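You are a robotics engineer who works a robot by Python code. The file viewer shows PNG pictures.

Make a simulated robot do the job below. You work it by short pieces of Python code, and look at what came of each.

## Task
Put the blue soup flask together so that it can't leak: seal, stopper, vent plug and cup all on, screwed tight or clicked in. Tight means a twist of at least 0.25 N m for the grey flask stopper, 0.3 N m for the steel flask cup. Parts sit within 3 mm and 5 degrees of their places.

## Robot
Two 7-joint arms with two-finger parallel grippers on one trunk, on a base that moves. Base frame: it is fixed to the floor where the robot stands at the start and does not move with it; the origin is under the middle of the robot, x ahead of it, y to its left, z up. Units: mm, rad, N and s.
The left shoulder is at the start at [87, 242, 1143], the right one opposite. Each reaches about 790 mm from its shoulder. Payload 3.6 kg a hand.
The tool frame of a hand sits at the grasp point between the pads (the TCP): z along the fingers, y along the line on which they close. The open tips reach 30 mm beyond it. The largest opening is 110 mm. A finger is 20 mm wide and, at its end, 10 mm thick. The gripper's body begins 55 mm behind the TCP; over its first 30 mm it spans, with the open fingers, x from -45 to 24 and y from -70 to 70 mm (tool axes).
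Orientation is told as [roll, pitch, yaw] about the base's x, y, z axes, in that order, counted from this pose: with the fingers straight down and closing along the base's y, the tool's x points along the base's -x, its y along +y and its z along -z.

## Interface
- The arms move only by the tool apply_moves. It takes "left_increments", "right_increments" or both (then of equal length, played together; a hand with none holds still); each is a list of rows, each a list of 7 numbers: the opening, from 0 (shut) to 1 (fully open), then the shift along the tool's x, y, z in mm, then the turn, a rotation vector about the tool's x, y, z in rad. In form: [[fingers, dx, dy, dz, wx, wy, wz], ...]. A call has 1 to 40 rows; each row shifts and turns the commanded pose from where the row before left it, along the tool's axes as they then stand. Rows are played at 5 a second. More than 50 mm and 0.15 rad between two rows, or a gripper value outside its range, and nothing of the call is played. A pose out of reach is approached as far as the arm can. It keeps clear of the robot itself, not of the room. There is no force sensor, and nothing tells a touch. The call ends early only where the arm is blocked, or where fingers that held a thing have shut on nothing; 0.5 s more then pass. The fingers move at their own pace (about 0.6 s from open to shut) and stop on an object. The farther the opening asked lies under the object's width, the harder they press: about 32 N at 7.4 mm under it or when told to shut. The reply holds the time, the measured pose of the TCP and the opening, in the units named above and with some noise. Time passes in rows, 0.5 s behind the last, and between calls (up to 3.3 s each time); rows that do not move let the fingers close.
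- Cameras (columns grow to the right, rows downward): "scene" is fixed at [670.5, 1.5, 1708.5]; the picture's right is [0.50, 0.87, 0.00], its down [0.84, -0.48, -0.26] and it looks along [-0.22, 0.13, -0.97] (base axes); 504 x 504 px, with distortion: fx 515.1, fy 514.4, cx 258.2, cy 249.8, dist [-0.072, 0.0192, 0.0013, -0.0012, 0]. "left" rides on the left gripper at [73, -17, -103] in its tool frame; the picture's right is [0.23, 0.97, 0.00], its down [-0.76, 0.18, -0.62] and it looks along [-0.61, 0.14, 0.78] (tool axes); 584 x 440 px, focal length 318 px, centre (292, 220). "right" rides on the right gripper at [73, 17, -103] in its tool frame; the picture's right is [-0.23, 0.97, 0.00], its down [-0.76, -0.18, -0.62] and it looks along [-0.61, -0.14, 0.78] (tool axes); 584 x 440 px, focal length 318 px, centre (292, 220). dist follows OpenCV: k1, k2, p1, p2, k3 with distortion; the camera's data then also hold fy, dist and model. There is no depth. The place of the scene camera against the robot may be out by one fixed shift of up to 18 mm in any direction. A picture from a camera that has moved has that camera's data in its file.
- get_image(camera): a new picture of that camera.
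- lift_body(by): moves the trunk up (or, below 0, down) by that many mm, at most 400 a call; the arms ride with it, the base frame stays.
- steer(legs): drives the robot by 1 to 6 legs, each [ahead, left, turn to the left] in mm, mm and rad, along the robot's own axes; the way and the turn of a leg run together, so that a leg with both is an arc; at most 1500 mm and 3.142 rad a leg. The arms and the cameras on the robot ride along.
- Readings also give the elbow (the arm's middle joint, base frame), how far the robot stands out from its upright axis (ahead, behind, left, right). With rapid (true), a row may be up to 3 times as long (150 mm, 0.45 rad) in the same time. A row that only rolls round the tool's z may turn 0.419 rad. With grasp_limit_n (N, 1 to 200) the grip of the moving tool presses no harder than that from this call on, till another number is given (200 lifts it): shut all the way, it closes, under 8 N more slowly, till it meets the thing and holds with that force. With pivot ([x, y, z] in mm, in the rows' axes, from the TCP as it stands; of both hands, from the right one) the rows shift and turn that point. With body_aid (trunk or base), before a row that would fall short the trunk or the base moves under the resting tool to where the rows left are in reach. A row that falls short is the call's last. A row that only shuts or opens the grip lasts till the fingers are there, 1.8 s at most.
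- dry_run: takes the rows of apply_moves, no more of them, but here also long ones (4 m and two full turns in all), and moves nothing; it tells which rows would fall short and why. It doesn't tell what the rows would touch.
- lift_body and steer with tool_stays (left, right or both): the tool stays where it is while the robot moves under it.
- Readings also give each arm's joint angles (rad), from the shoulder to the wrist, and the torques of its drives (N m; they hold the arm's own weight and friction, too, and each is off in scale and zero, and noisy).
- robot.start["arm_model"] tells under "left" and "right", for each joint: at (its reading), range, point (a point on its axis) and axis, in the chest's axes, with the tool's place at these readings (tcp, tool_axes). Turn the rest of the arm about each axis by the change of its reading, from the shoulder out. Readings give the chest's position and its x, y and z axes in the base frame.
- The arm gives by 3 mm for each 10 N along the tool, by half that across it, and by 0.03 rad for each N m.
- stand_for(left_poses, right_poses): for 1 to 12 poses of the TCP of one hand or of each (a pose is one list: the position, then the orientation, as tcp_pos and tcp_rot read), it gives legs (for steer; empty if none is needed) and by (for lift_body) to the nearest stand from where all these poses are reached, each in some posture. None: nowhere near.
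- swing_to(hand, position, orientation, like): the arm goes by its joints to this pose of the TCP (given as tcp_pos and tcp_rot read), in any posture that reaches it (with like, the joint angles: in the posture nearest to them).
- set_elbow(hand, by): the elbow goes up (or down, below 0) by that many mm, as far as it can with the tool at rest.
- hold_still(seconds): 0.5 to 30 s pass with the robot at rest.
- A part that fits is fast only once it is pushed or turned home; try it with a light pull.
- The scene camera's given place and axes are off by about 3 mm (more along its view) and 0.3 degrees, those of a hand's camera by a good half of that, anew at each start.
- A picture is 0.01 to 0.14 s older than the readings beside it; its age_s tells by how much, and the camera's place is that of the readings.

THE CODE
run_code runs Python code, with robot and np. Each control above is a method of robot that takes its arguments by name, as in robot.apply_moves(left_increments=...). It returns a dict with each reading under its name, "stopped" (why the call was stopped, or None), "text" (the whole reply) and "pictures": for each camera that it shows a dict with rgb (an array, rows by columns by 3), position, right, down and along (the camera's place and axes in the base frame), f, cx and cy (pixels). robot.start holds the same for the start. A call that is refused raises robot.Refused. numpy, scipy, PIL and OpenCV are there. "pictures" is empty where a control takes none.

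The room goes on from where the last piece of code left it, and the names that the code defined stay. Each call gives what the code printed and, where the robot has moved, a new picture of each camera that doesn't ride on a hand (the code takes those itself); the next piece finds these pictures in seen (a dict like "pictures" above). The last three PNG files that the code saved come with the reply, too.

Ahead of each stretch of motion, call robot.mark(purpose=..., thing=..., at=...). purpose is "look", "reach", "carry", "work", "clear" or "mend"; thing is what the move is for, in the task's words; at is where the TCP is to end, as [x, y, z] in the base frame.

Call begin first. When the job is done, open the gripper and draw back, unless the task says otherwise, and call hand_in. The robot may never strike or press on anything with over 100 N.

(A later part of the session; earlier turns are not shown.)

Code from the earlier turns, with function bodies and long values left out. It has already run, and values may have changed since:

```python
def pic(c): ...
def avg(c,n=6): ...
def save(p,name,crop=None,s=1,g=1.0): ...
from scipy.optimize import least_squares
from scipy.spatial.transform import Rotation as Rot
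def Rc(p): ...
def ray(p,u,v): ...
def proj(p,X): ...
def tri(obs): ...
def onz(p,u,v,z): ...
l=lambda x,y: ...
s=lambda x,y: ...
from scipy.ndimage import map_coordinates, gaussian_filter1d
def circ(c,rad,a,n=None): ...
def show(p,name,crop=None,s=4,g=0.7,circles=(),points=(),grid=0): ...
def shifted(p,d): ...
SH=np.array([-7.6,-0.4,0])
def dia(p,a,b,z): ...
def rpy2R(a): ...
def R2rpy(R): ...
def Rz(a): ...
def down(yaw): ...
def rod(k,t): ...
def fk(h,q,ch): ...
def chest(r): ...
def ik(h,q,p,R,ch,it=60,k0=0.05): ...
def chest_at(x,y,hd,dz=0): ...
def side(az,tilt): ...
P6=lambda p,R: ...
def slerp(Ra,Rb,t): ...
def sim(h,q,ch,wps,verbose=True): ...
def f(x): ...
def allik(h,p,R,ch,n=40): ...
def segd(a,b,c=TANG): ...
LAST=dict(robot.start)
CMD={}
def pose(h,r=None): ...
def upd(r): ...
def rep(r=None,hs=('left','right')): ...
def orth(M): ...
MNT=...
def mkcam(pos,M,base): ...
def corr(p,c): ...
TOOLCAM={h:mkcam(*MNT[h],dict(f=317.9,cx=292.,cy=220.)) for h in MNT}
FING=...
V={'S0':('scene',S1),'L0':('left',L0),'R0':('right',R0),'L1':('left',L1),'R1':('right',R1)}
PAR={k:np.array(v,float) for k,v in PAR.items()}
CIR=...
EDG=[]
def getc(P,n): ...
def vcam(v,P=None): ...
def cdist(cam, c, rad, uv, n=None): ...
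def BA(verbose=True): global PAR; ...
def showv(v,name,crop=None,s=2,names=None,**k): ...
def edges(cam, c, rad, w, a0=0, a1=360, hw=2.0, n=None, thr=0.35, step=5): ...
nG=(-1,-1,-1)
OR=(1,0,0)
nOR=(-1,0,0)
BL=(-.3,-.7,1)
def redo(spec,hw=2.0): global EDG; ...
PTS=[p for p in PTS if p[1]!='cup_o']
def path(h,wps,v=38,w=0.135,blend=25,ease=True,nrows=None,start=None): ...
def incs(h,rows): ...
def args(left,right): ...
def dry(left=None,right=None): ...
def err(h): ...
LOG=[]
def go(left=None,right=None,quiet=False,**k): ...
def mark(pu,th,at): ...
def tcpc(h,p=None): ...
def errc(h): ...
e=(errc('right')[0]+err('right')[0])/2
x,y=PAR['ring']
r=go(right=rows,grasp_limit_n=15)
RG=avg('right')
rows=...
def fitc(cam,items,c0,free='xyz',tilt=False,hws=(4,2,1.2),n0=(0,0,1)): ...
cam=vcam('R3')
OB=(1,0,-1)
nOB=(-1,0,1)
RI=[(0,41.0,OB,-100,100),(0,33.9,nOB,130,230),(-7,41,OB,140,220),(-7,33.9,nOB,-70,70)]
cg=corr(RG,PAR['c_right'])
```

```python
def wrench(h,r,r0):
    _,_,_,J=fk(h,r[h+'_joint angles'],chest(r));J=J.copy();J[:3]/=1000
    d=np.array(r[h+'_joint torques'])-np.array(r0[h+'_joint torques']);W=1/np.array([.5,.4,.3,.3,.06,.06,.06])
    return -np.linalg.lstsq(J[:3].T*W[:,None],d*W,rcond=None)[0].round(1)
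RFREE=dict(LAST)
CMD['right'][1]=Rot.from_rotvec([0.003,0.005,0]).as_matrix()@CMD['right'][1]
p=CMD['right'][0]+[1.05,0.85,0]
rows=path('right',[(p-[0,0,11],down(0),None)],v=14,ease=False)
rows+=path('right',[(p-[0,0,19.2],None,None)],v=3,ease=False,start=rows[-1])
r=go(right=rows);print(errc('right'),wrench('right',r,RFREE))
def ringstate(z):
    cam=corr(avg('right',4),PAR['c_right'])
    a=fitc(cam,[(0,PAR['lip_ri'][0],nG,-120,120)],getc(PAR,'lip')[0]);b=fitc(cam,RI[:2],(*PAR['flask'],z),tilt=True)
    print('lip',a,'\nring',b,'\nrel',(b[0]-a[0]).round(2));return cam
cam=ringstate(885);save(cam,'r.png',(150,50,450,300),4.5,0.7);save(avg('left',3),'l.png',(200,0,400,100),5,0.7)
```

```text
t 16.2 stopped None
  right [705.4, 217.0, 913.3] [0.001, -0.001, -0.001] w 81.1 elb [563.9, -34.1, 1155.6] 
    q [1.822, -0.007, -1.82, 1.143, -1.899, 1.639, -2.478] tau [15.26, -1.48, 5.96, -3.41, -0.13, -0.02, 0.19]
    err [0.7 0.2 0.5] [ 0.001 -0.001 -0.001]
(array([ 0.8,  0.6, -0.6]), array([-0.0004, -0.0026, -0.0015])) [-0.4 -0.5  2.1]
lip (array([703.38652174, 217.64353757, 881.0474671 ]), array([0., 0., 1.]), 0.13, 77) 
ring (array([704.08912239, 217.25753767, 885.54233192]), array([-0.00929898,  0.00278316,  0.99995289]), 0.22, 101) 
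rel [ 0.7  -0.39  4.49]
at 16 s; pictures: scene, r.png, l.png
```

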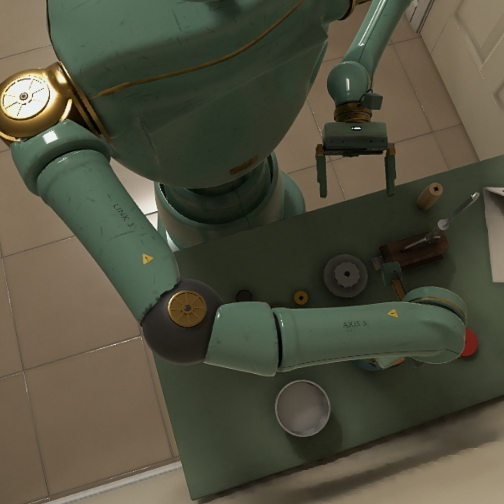

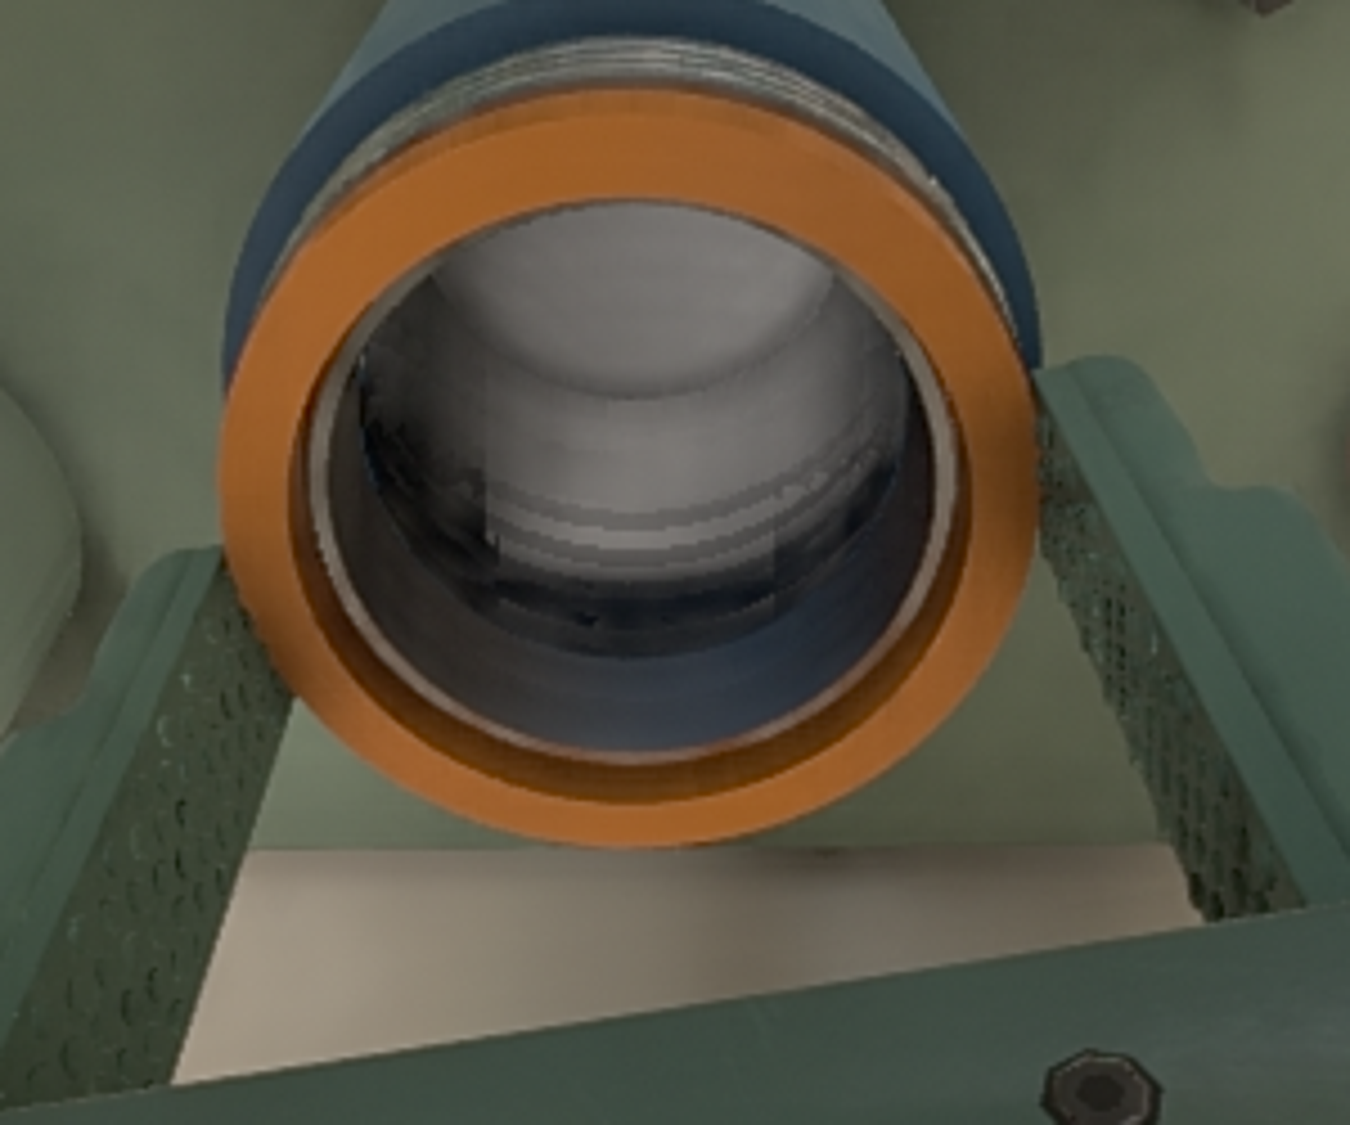

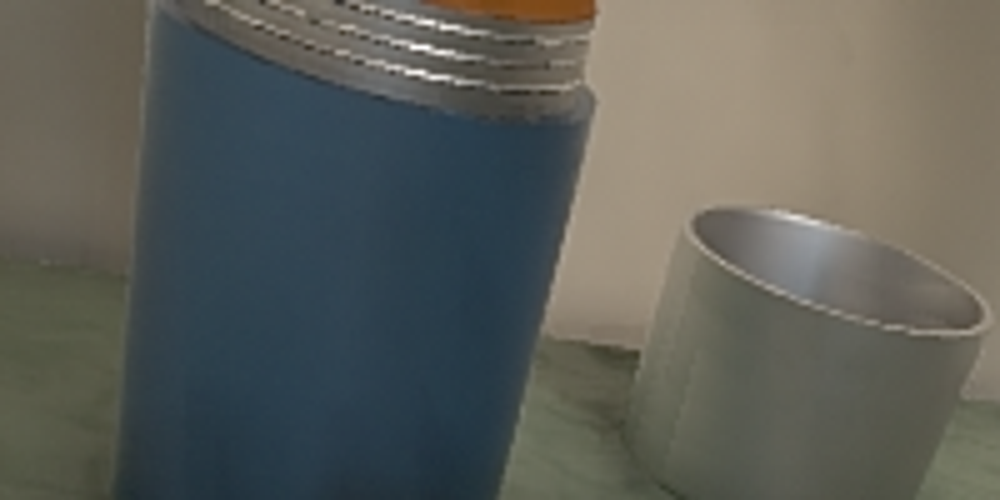

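```python
p=CMD['right'][0]+[-0.3,0,-3.8]
mark('work','seal',p)
r=go(right=path('right',[(p,None,None)],v=2,ease=False));print(errc('right'),wrench('right',r,RFREE))
cam=ringstate(885);save(cam,'r.png',(150,50,450,300),4.5,0.7);save(avg('left',3),'l.png',(200,0,400,100),5,0.7)
```

```text
t 16.9 stopped None
  right [706.2, 217.3, 913.4] [-0.001, -0.003, -0.001] w 81.1 elb [564.6, -27.8, 1158.3] 
    q [1.82, -0.014, -1.822, 1.133, -1.899, 1.641, -2.482] tau [12.23, -1.63, 4.51, -2.13, -0.14, -0.46, 0.26]
    err [1.8 0.5 4.4] [-0.001 -0.003 -0.001]
(array([ 0.5, -0.6,  3.6]), array([ 0.0004, -0.003 , -0.0018])) [-1.6 -3.   9.8]
lip (array([702.86313549, 216.36997183, 881.59069163]), array([0., 0., 1.]), 0.13, 75) 
ring (array([703.54598431, 216.04939422, 885.95188574]), array([-0.00867258,  0.00190751,  0.99996057]), 0.22, 101) 
rel [ 0.68 -0.32  4.36]
at 17 s; pictures: scene, r.png, l.png
```

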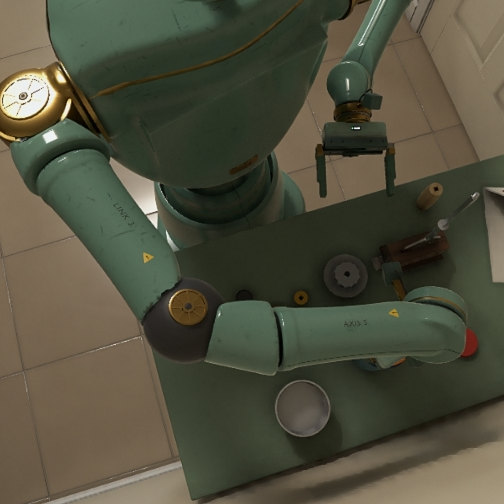

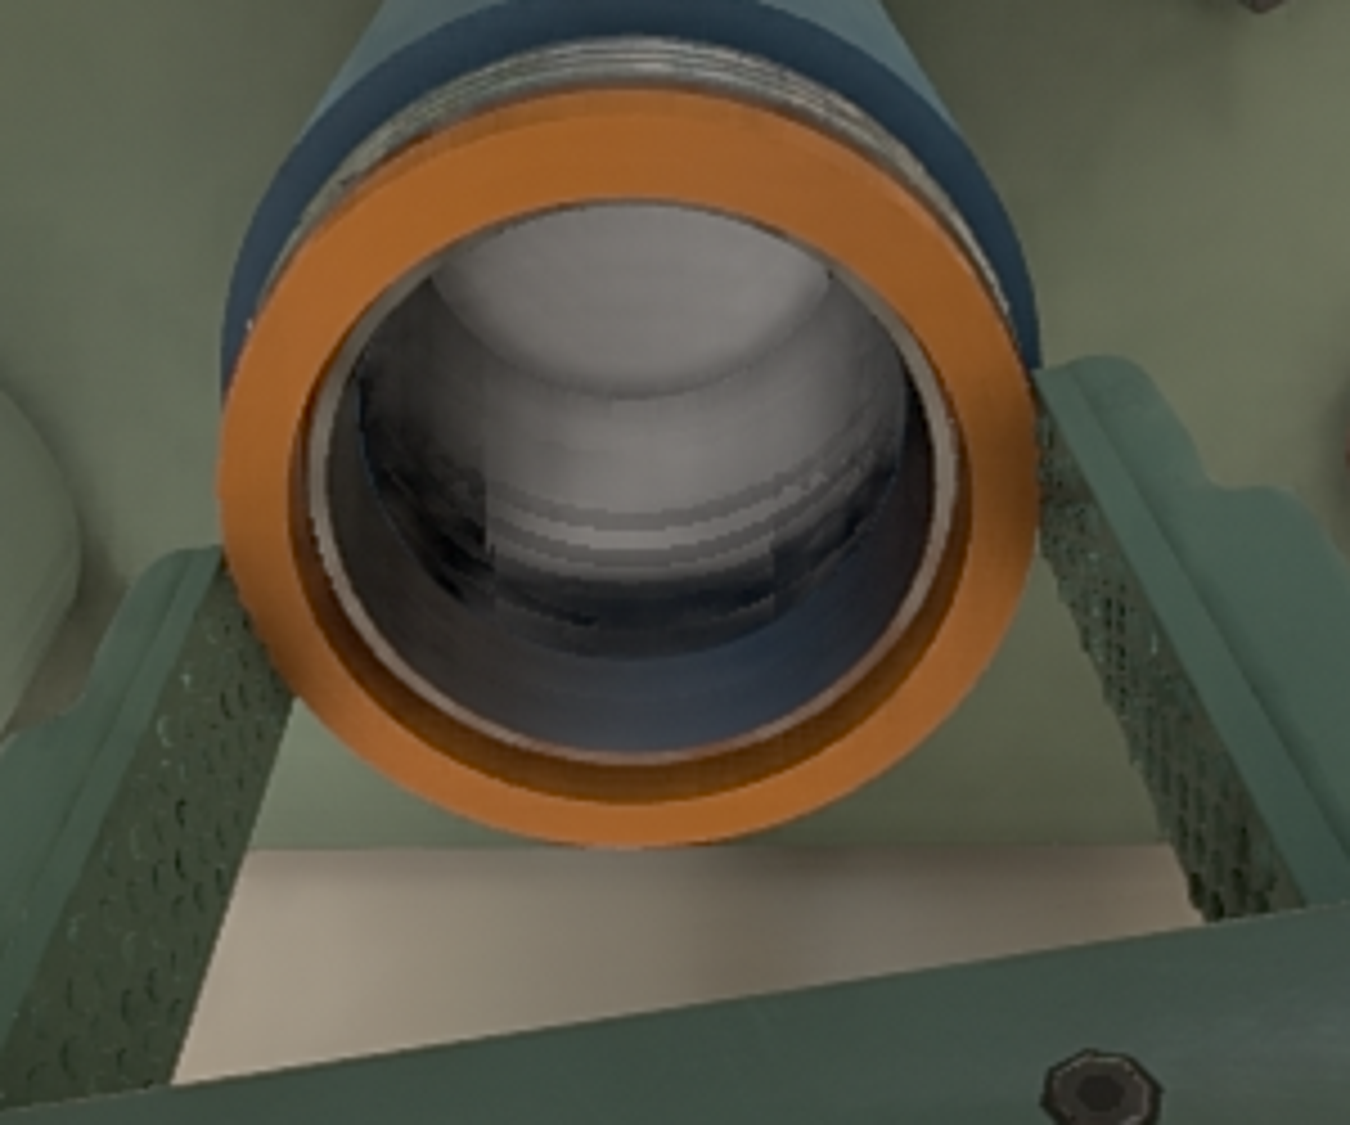

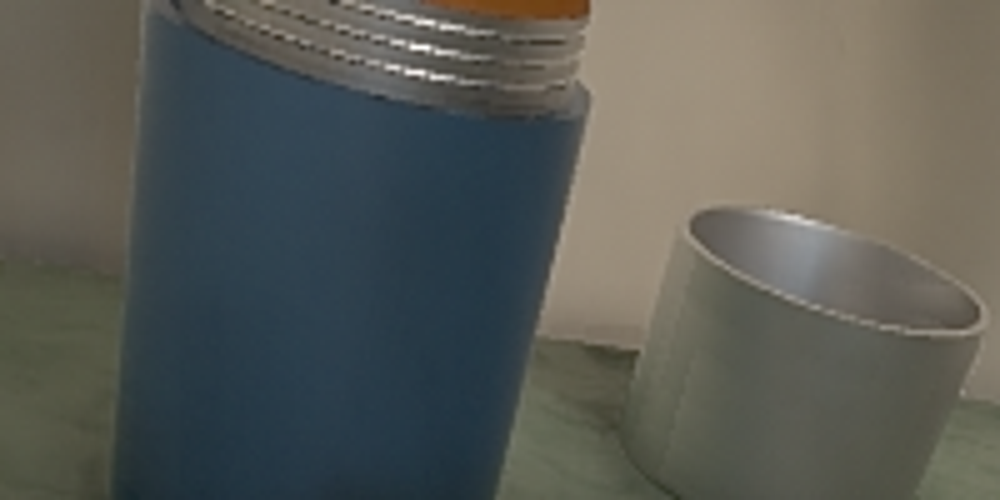

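```python
def flutes(cam,c,rad=22):
    a=np.radians(np.arange(360));img=np.asarray(cam['rgb'],float).sum(2);pr=0
    for rr in (rad-1,rad,rad+1):
        Q=proj(cam,circ(c,rr,a));pr=pr+map_coordinates(img,[Q[:,1]-.5,Q[:,0]-.5],order=1)
    F=np.fft.rfft(pr);k=np.argmax(abs(F[7:20]))+7;return k,np.degrees(-np.angle(F[k])/k).round(1)
for v in('S0','L0','L1'): print(v,flutes(vcam(v),getc(PAR,'hole')[0]))
k,ph=flutes(vcam('L1'),getc(PAR,'hole')[0]);per=360/k
# closing line (yaw+90) between two crests
yaw=np.radians((ph+per/2-90+10)%per-10);print('yaw',yaw)
p=CMD['right'][0].copy();sx,sy=PAR['stop']
mark('clear','seal',p+[0,0,30])
go(right=[(p+[0,0,3.6],down(0),0.6),(p+[0,0,3.6],down(0),0.87)],quiet=True)
mark('reach','grey flask stopper',(sx,sy,815))
rows=path('right',[(p+[0,0,30],None,None),((625,232,935),down(yaw*.6),0.68),((sx+4,sy,900),down(yaw),0.58),((sx,sy,845),None,0.56)],blend=15,v=34)
dry(right=rows);go(right=rows);print(errc('right'))
V['R4']=('right',avg('right'));showv('R4','r.png',(150,30,450,280),4.5,names=['hole','flange']);save(avg('left',3),'l.png',None,2,0.7)
```

```text
S0 (np.int64(12), np.float64(-13.0))
L0 (np.int64(12), np.float64(-12.8))
L1 (np.int64(12), np.float64(-13.2))
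yaw 0.031415926535897885
dry 0 8 every row is in reach
t 19.5 stopped None
  right [575.1, 240.7, 846.1] [-0.003, -0.005, 0.029] w 63.9 elb [563.9, -33.9, 1118.7] 
    q [1.71, 0.002, -1.864, 1.599, -2.079, 1.525, -1.977] tau [13.04, -1.52, 7.18, -1.37, -0.01, 0.04, 0.22]
    err [2.9 0.9 1.1] [-0.003 -0.005 -0.002]
(array([ 2. ,  2.4, -0.4]), array([-0.0036, -0.0027,  0.    ]))
at 20 s; pictures: scene, r.png, l.png
```

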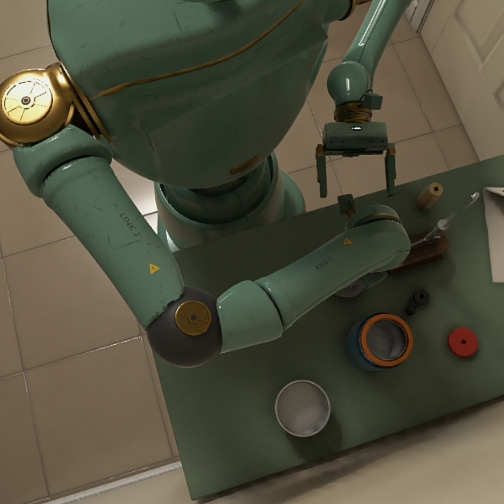

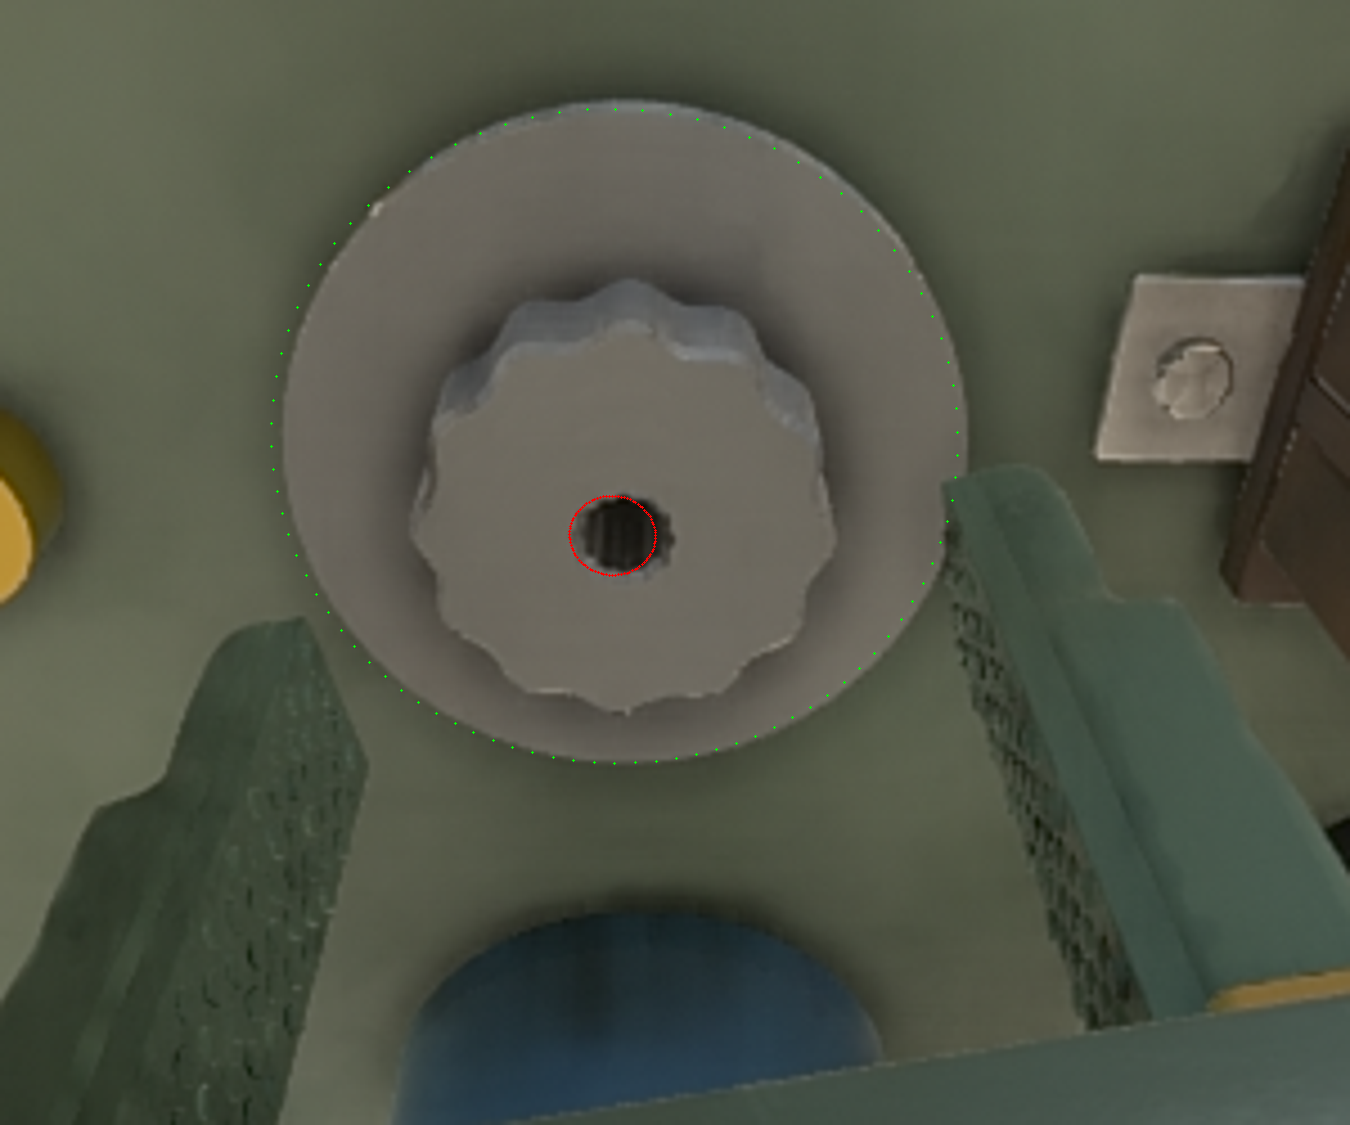

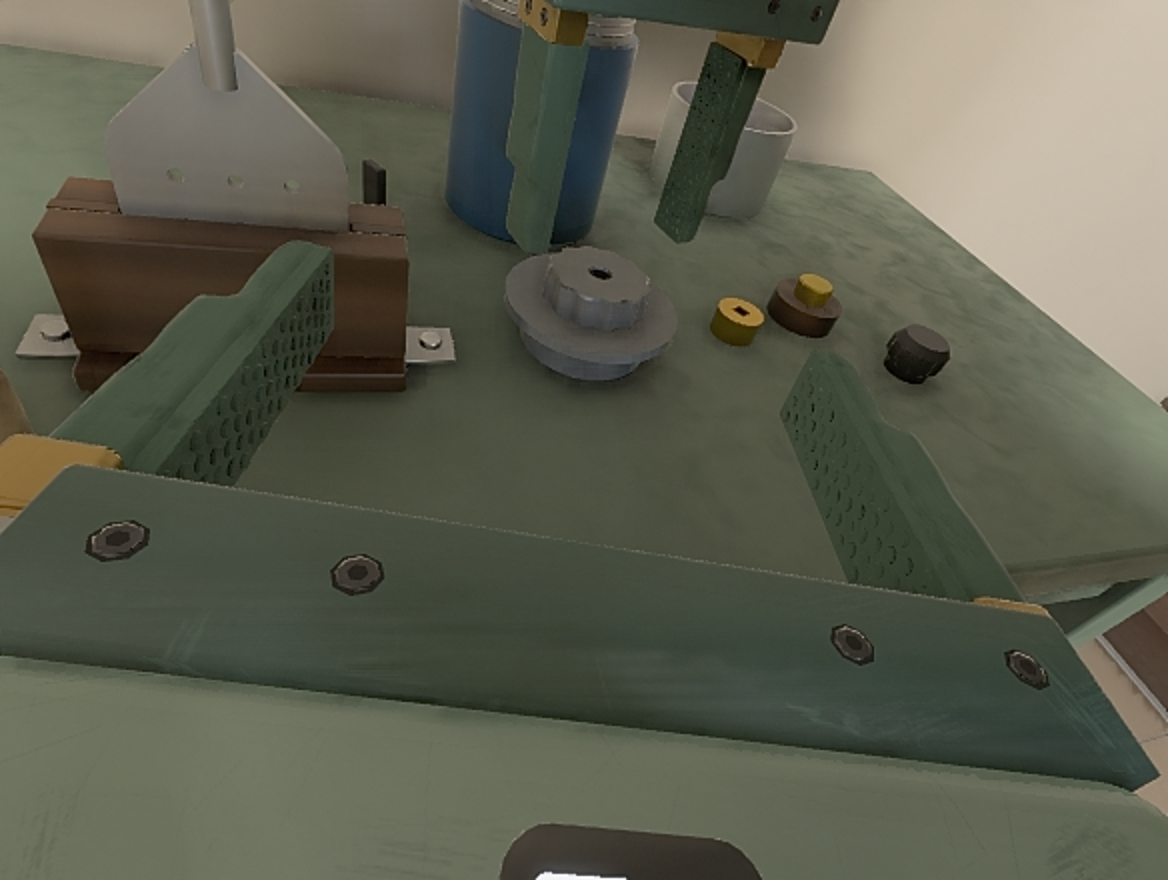

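```python
import inspect
def BA(verbose=True):
    global PAR
    for v in V:
        if V[v][0]!='scene': PAR.setdefault('v_'+v,np.zeros(6))
    keys=list(PAR);sz=np.cumsum([0]+[len(PAR[k]) for k in keys]);x0=np.concatenate([PAR[k] for k in keys])
    un=lambda x:{k:x[sz[i]:sz[i+1]] for i,k in enumerate(keys)}
    def f(x):
        P=un(x);C={v:vcam(v,P) for v in V};o=[(x-x0)/100]
        for h in FING:
            cam=corr(TOOLCAM[h],P['c_'+h]);X=np.array([a for a,b in FING[h]],float);X[:,2]=P['tip'][0]
            o.append((proj(cam,X)-np.array([b for a,b in FING[h]])).ravel()/0.4);o.append(P['c_'+h]/[1.7,1.7,2.5,3,3,3])
        o.append(P['c_scene']/[10,10,10,5,5,5]);o.append((P['tip']-30)/0.5)
        for k in keys:
            if k.startswith('v_'): o.append(P[k]/[.6,.6,.6,1.3,1.3,1.3])
        for v,n,uv in PTS: o.append((proj(C[v],getc(P,n)[0] if n in CIR else P[n])[0]-uv)/0.4)
        for v,n,uv in EDG: o.append(cdist(C[v],*getc(P,n),uv)/0.35*min(1,np.sqrt(8/len(uv))))
        return np.concatenate(o)
    o=least_squares(f,x0,loss='soft_l1',f_scale=2,max_nfev=15);PAR={k:v.copy() for k,v in un(o.x).items()}
    if verbose: print('cost',o.cost.round(1),{k:v.round(1).tolist() for k,v in PAR.items()})
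def vt(v): return tcpc(V[v][0],corr(V[v][1],PAR['v_'+v]))
GB=(0.3,-1,1)
sp=[('R4','flange',GB,-125,110),('R4','hole',nG,0,360),('R4','fl_b',BL,140,230)]
redo(sp,4);BA(False);redo(sp,1.5);BA()
print('seal in scene',fitc(corr(shifted(avg('scene'),SH),PAR['c_scene']),[(0,41,OB,0,360),(0,34,nOB,90,270)],(703.4,215.8,885.3),free='xy',hws=(2,1)))
t,R=vt('R4');print(t,R2rpy(R),CMD['right'][0])
CMD['right'][0]=t;CMD['right'][1]=slerp(CMD['right'][1],R,0.7)
sx,sy=PAR['stop'];zg=PAR['stf_z'][0]+31.3
rows=path('right',[((sx,sy,zg),down(yaw),0.52)],v=22);rows+=[(rows[-1][0],rows[-1][1],0.25)]
r=go(right=rows,grasp_limit_n=30)
RG2=avg('right');cam=corr(RG2,PAR['c_right']);t,R=tcpc('right',RG2)
a=fitc(cam,[(0,PAR['hole_r'][0],nG,0,360)],getc(PAR,'hole')[0],free='xy');print(a,R.T@(a[0]-t))
save(RG2,'r.png',(150,30,450,280),4.5,0.7)
```

```text
cost 114.5 {'c_left': [1.9, -0.4, 1.4, -0.5, 1.0, -0.9], 'c_right': [0.7, -1.0, 2.5, -2.3, 1.8, 1.2], 'c_scene': [3.6, -1.1, -3.3, 1.7, 3.1, -2.3], 'tip': [29.1], 'ring': [509.2, -34.5], 'flask': [703.5, 216.0], 'cup': [731.2, 48.0], 'stop': [572.3, 240.2], 'plug': [570.1, 92.0], 'tz': [759.4], 'ring_z': [766.7], 'ring_ro': [41.0], 'ring_ri': [34.1], 'fl_z': [877.5], 'fl_ro': [41.8], 'lip_z': [881.0], 'lip_ri': [31.3], 'sh_z': [862.8], 'fl_r': [45.5], 'cup_z': [818.6], 'cup_ro': [46.2], 'cup_ri': [43.1], 'st_z': [796.4], 'hole_r': [4.7], 'stf_z': [782.8], 'stf_r': [40.8], 'stb_r': [30.0], 'pl_z': [781.6], 'pl_r': [10.0], 'stand_z': [775.0], 'stand_r': [20.0], 'P_yel': [564.9, 149.0, 772.0], 'P_red': [785.0, 364.6, 770.4], 'P_guard': [676.2, 346.0, 769.2], 'P_bolt': [575.0, 303.0, 767.0], 'v_L0': [-0.1, -0.1, -0.2, -1.3, 0.2, 0.7], 'v_R0': [0.3, 0.2, 0.3, 0.1, 0.1, 0.6], 'v_L1': [-0.7, 0.4, -0.1, 1.1, 0.4, 0.5], 'v_R1': [-0.8, -0.4, 0.2, -0.6, 0.6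, 0.1], 'v_R2': [0.2, 0.1, -0.5, 0.2, 0.4, -1.1], 'v_R3': [0.5, 0.2, -0.0, 0.2, -0.3, -0.1], 'v_R4': [-0.8, 0.1, 0.0, -0.3, 0.2, 0.3]}
seal in scene (array([704.1680138 , 215.61940338, 885.3       ]), array([0., 0., 1.]), 0.34, 180)
[574.18563239 241.36961615 844.69570987] [-0.00388395 -0.00220405  0.03151197] [572.24502246 239.84853148 845.        ]
t 21.0 stopped None
  right [573.9, 239.1, 815.5] [0.0, 0.001, 0.031] w 47.0 elb [562.9, -36.6, 1102.1] 
    q [1.653, 0.002, -1.901, 1.573, -2.107, 1.475, -1.965] tau [13.14, -2.64, 6.4, -1.54, -0.12, 0.02, 0.2]
    err [ 1.6 -1.1  1.4] [-0.     0.001 -0.   ]
(array([573.21299944, 238.18234649, 796.41091937]), array([0., 0., 1.]), 0.42, 110) [-0.29481549 -0.11854441 18.50258863]
at 21 s; pictures: scene, r.png
```

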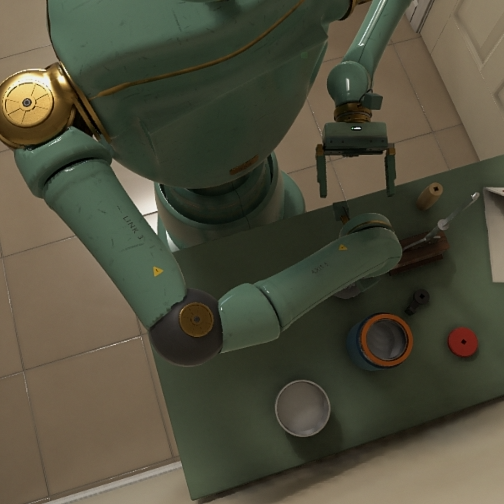

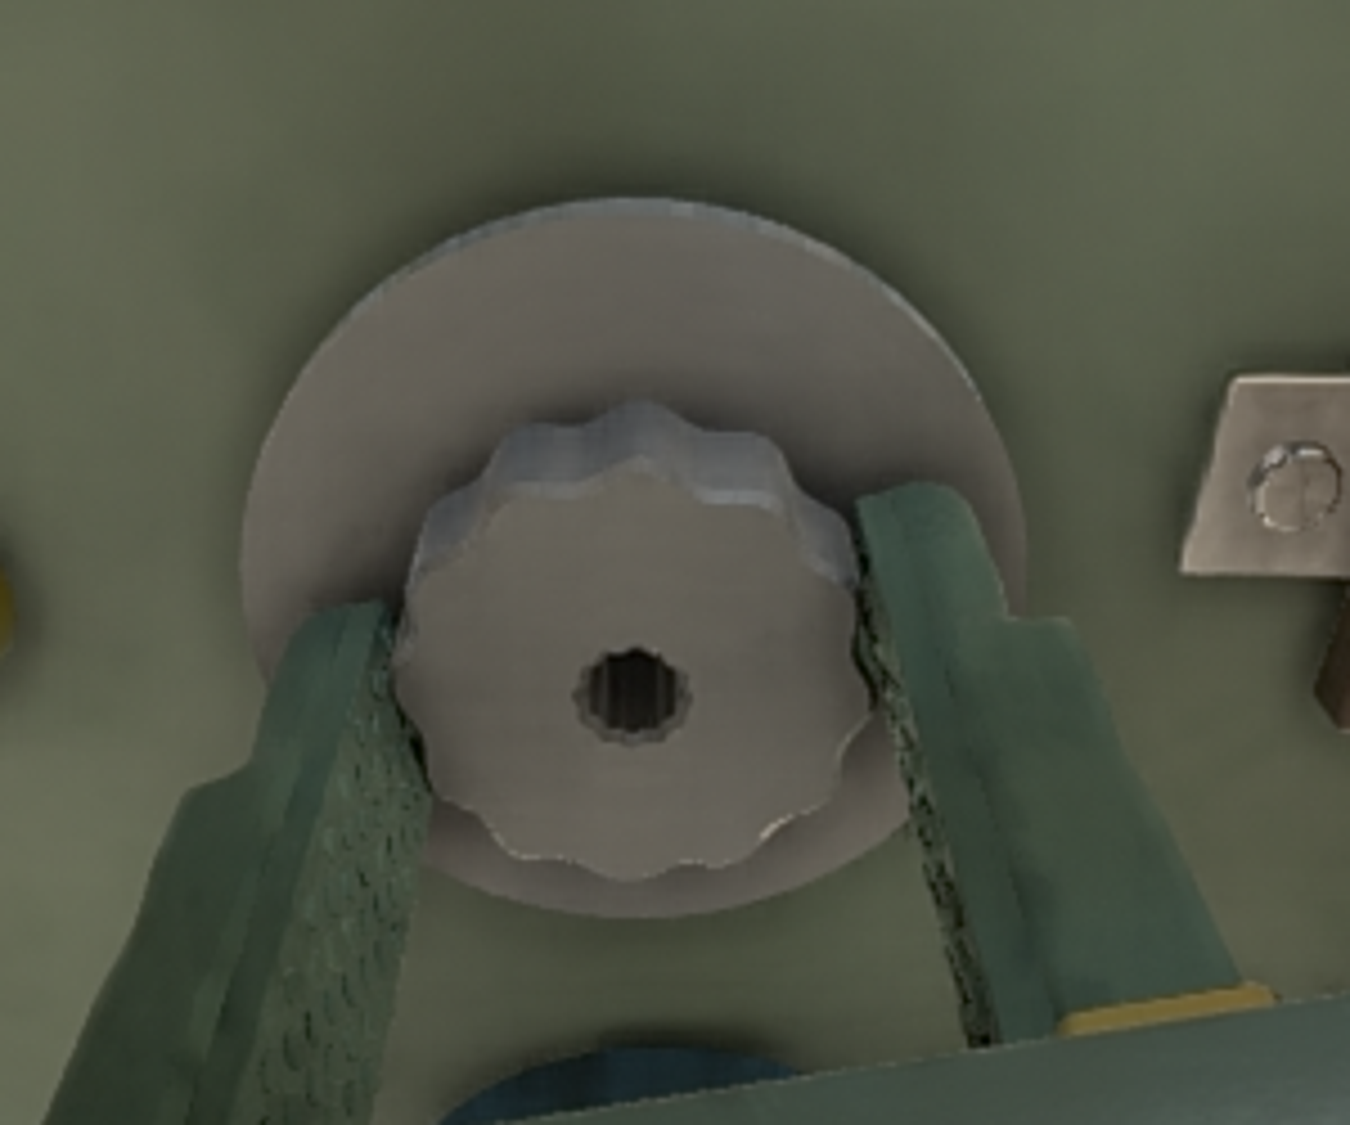

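```python
FX,FY=PAR['flask']
CMD['left']=[*tcpc('left'),1.0];CMD['left'][0]=(CMD['left'][0]+pose('left')[0]+np.array([440.8,334.8,855.7]))/3
rr=path('right',[((sx+3,sy,925),None,None),((630,229,962),None,None),((FX,FY,957),down(0.3),None)],blend=22,v=36)
ll=[tuple(CMD['left'])]*3+path('left',[((530,250,850),side(-0.25,0.12),None),((605,FY,842),side(0,0.15),None)],v=34)
print(len(rr),len(ll))
t=dry(ll,rr)
if 'every row' in t:
    mark('carry','grey flask stopper',(FX,FY,930))
    r=go(ll,rr);print(errc('right'),errc('left'))
    V['L5']=('left',avg('left'));V['R5']=('right',avg('right'))
    showv('L5','l.png',names=['rim','sh','fl_b','cup_o','cup_b']);showv('R5','r.png',(150,0,450,250),4.5,names=['rim','sh','fl_b'])
```

```text
9 11
dry 11 9 every row is in reach
t 23.7 stopped None
  left [604.5, 216.0, 840.5] [0.003, 1.42, 3.141] w 110.0 elb [199.0, 402.5, 834.3] 
    q [-0.012, 0.037, -0.757, 1.969, -0.981, -0.916, -1.819] tau [2.92, -2.24, -0.93, 6.21, -0.53, 0.27, 0.0]
  right [701.3, 215.0, 956.6] [-0.001, 0.0, 0.299] w 47.0 elb [563.8, -36.5, 1186.3] 
    q [1.923, 0.009, -1.826, 1.183, -1.831, 1.682, -2.789] tau [15.59, -0.28, 6.74, -3.37, 0.0, 0.08, 0.23]
    err [-0.5 -0.  -1.5] [-0.     0.001 -0.004]
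    err [-2.2 -1.  -0.4] [-0.001 -0.    -0.001]
(array([-2.1, -2.3, -2. ]), array([ 0.0001, -0.0014, -0.0017])) (array([ 0.3, -0.7, -2.3]), array([ 0.0004,  0.0004, -0.003 ]))
at 24 s; pictures: scene, l.png, r.png
```

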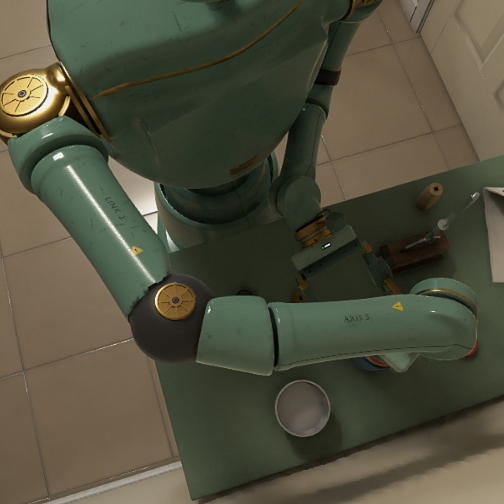

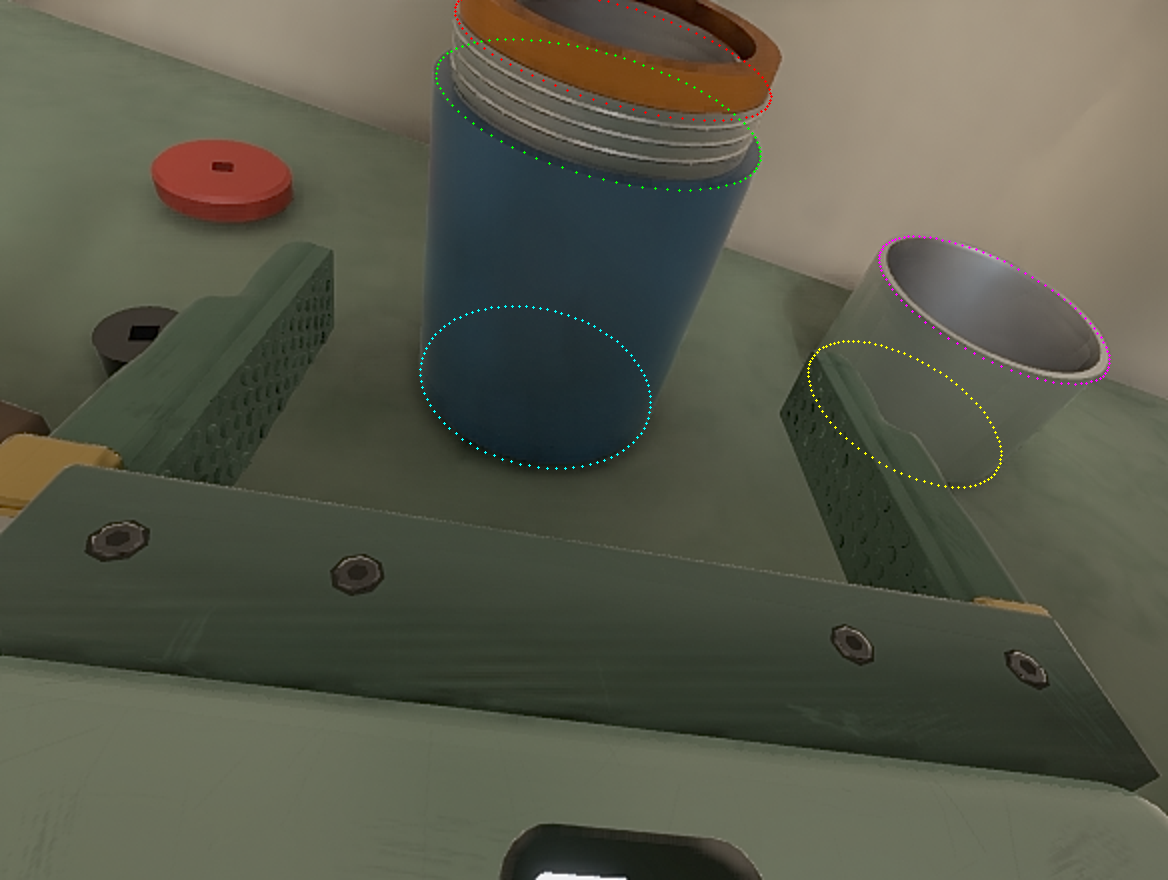

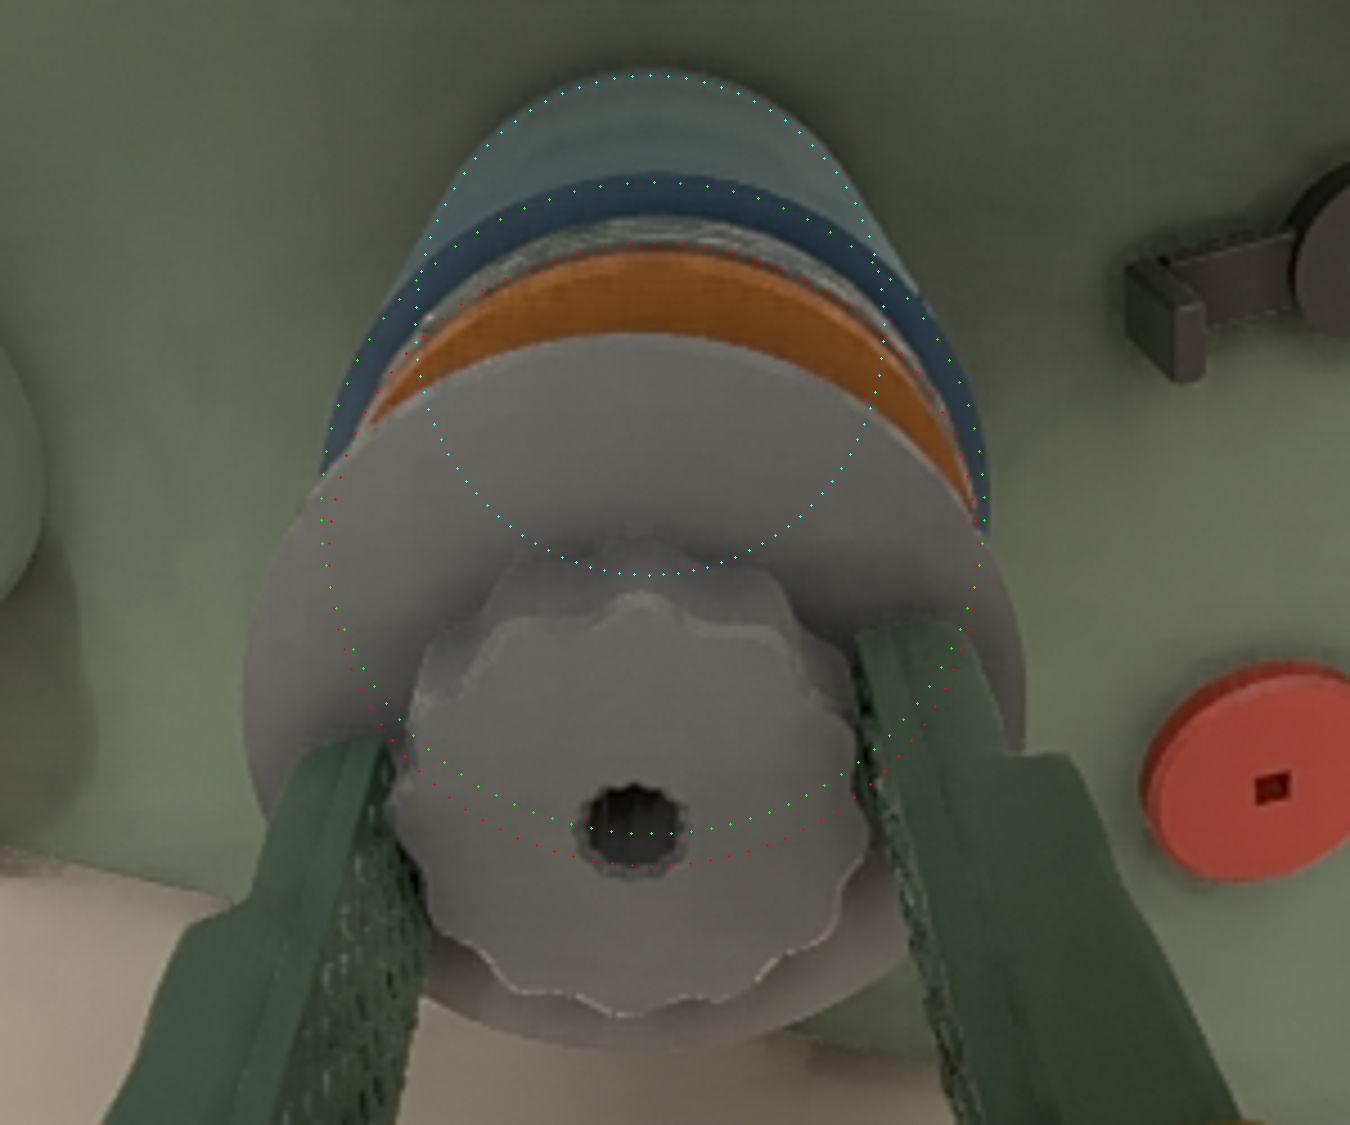

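```python
PAR['seal']=np.array([704.1,215.7]);PAR['seal_z']=np.array([885.]);PAR['sh_r']=np.array([45.8]);CIR['sh']=('flask','sh_z','sh_r')
CIR['seal_b']=('seal','fl_z','ring_ro');CIR['seal_t']=('seal','seal_z','ring_ro')
PTS+=[('L5','P_red',(222/2,166.5/2)),('R5','P_red',(150+1272/4.5,788/4.5)),('L5','P_guard',(144/2,333/2))]
sp=[('L5','fl_b',BL,110,250),('L5','cup_o',OR,60,220),('L5','seal_b',OB,120,240),('L5','seal_t',OB,-90,-20),('R5','fl_b',BL,140,260),('R5','sh',(-1,-1,1),140,250),('R5','seal_b',OB,150,230)]
redo(sp,3);BA(False);redo(sp,1.5);BA()
for v in('L5','R5'):
    t,R=vt(v);h=V[v][0];print(v,t,CMD[h][0],Rot.from_matrix(R@CMD[h][1].T).as_rotvec().round(4));CMD[h][0]=t;CMD[h][1]=slerp(CMD[h][1],R,0.6)
cam=vcam('R5');t,R=vt('R5')
a=fitc(cam,[(0,PAR['stf_r'][0],GB,-80,110),(13.6,4.7,nG,0,360)],t-[0,0,32]);print(a,R.T@(a[0]-t))
off=(a[0]-t)[:2]
ll=path('left',[((PAR['flask'][0]-10,PAR['flask'][1],838),side(0,0.15),0.95)],v=30);ll+=[(ll[-1][0],ll[-1][1],0.65)]
rr=path('right',[((*(PAR['flask']-off),946),down(0.3),None)],nrows=4)
t=dry(ll,rr)
if 'every row' in t and np.linalg.norm(off)<1.5:
    mark('reach','blue soup flask',ll[-1][0])
    r=go(ll,rr,grasp_limit_n=30);print(errc('right'),errc('left'))
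    L6=avg('left');R6=avg('right')
    show(corr(L6,PAR['c_left']),'l.png',s=2,circles=[getc(PAR,n) for n in('rim','sh','fl_b')]);show(corr(R6,PAR['c_right']),'r.png',(150,0,450,250),4.5,circles=[getc(PAR,n) for n in('rim','sh','fl_b')])
```

```text
cost 129.2 {'c_left': [1.8, -0.2, 1.1, -0.6, 0.7, -1.1], 'c_right': [0.6, -0.9, 2.2, -1.4, 1.0, 1.6], 'c_scene': [4.0, -1.3, -3.8, 1.7, 3.6, -2.2], 'tip': [28.8], 'ring': [509.2, -34.5], 'flask': [703.5, 216.2], 'cup': [731.1, 48.1], 'stop': [572.2, 240.2], 'plug': [570.1, 92.0], 'tz': [760.1], 'ring_z': [767.4], 'ring_ro': [41.0], 'ring_ri': [34.1], 'fl_z': [877.6], 'fl_ro': [41.9], 'lip_z': [881.2], 'lip_ri': [31.3], 'sh_z': [863.3], 'fl_r': [45.7], 'cup_z': [819.2], 'cup_ro': [46.2], 'cup_ri': [43.1], 'st_z': [796.9], 'hole_r': [4.7], 'stf_z': [783.3], 'stf_r': [40.7], 'stb_r': [30.3], 'pl_z': [782.1], 'pl_r': [10.0], 'stand_z': [775.0], 'stand_r': [20.0], 'P_yel': [564.8, 149.0, 772.6], 'P_red': [785.0, 364.6, 771.7], 'P_guard': [676.1, 346.0, 769.9], 'P_bolt': [575.0, 303.0, 767.0], 'v_L0': [-0.1, -0.0, -0.3, -1.5, 0.3, 1.3], 'v_R0': [0.3, 0.1, 0.3, -0.1, 0.3, 0.7], 'v_L1': [-0.5, 0.1, -0.0, 0.6, 0.5, 1.2], 'v_R1': [-0.9, -0.4, -0.1, -1.0, 0.8, -0.1], 'v_R2': [0.2, 0.3, -0.6, 0.3, 0.5, -1.1], 'v_R3': [0.6, 0.1, -0.0, 0.1, -0.4, -0.1], 'v_R4': [-0.8, 0.1, -0.0, -0.6, 0.3, 0.2], 'seal': [704.6, 216.1], 'seal_z': [885.9], 'sh_r': [45.4], 'v_L5': [-0.1, 0.6, -0.3, 0.7, -0.2, -1.3], 'v_R5': [-0.1, 0.4, 0.8, 1.5, -0.7, 0.5]}
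L5 [604.67046575 215.28349987 839.4141026 ] [605.         216.00039135 842.        ] [ 0.0011  0.0008 -0.0042]
R5 [702.24779338 213.77842902 954.72606222] [703.47341585 216.00039135 957.        ] [ 0.0005 -0.0028 -0.0009]
(array([701.64664693, 213.62585781, 924.55717838]), array([0., 0., 1.]), 0.44, 153) [ 0.70553493  0.04264857 30.16697878]
dry 6 4 every row is in reach
t 26.2 stopped None
  left [694.1, 215.0, 839.7] [-0.002, 1.42, -3.14] w 90.5 elb [275.3, 387.6, 831.4] 
    q [0.225, -0.033, -0.668, 1.747, -0.85, -0.866, -1.866] tau [7.9, -4.21, -0.28, 7.76, -0.66, 0.3, -0.05]
  right [704.6, 218.4, 948.4] [-0.001, 0.002, 0.299] w 47.0 elb [560.4, -29.9, 1181.6] 
    q [1.908, -0.007, -1.831, 1.155, -1.833, 1.674, -2.798] tau [16.29, -0.11, 6.22, -3.16, 0.02, 0.15, 0.19]
    err [ 0.6 -1.2  1.7] [0.    0.001 0.004]
    err [0.5 2.1 2.4] [-0.002  0.002 -0.001]
(array([1.1, 0.1, 0.7]), array([ 0.0004, -0.0009, -0.0003])) (array([-1. , -1.2,  1.6]), array([ 0.0021, -0.0006,  0.0043]))
at 26 s; pictures: scene, l.png, r.png
```

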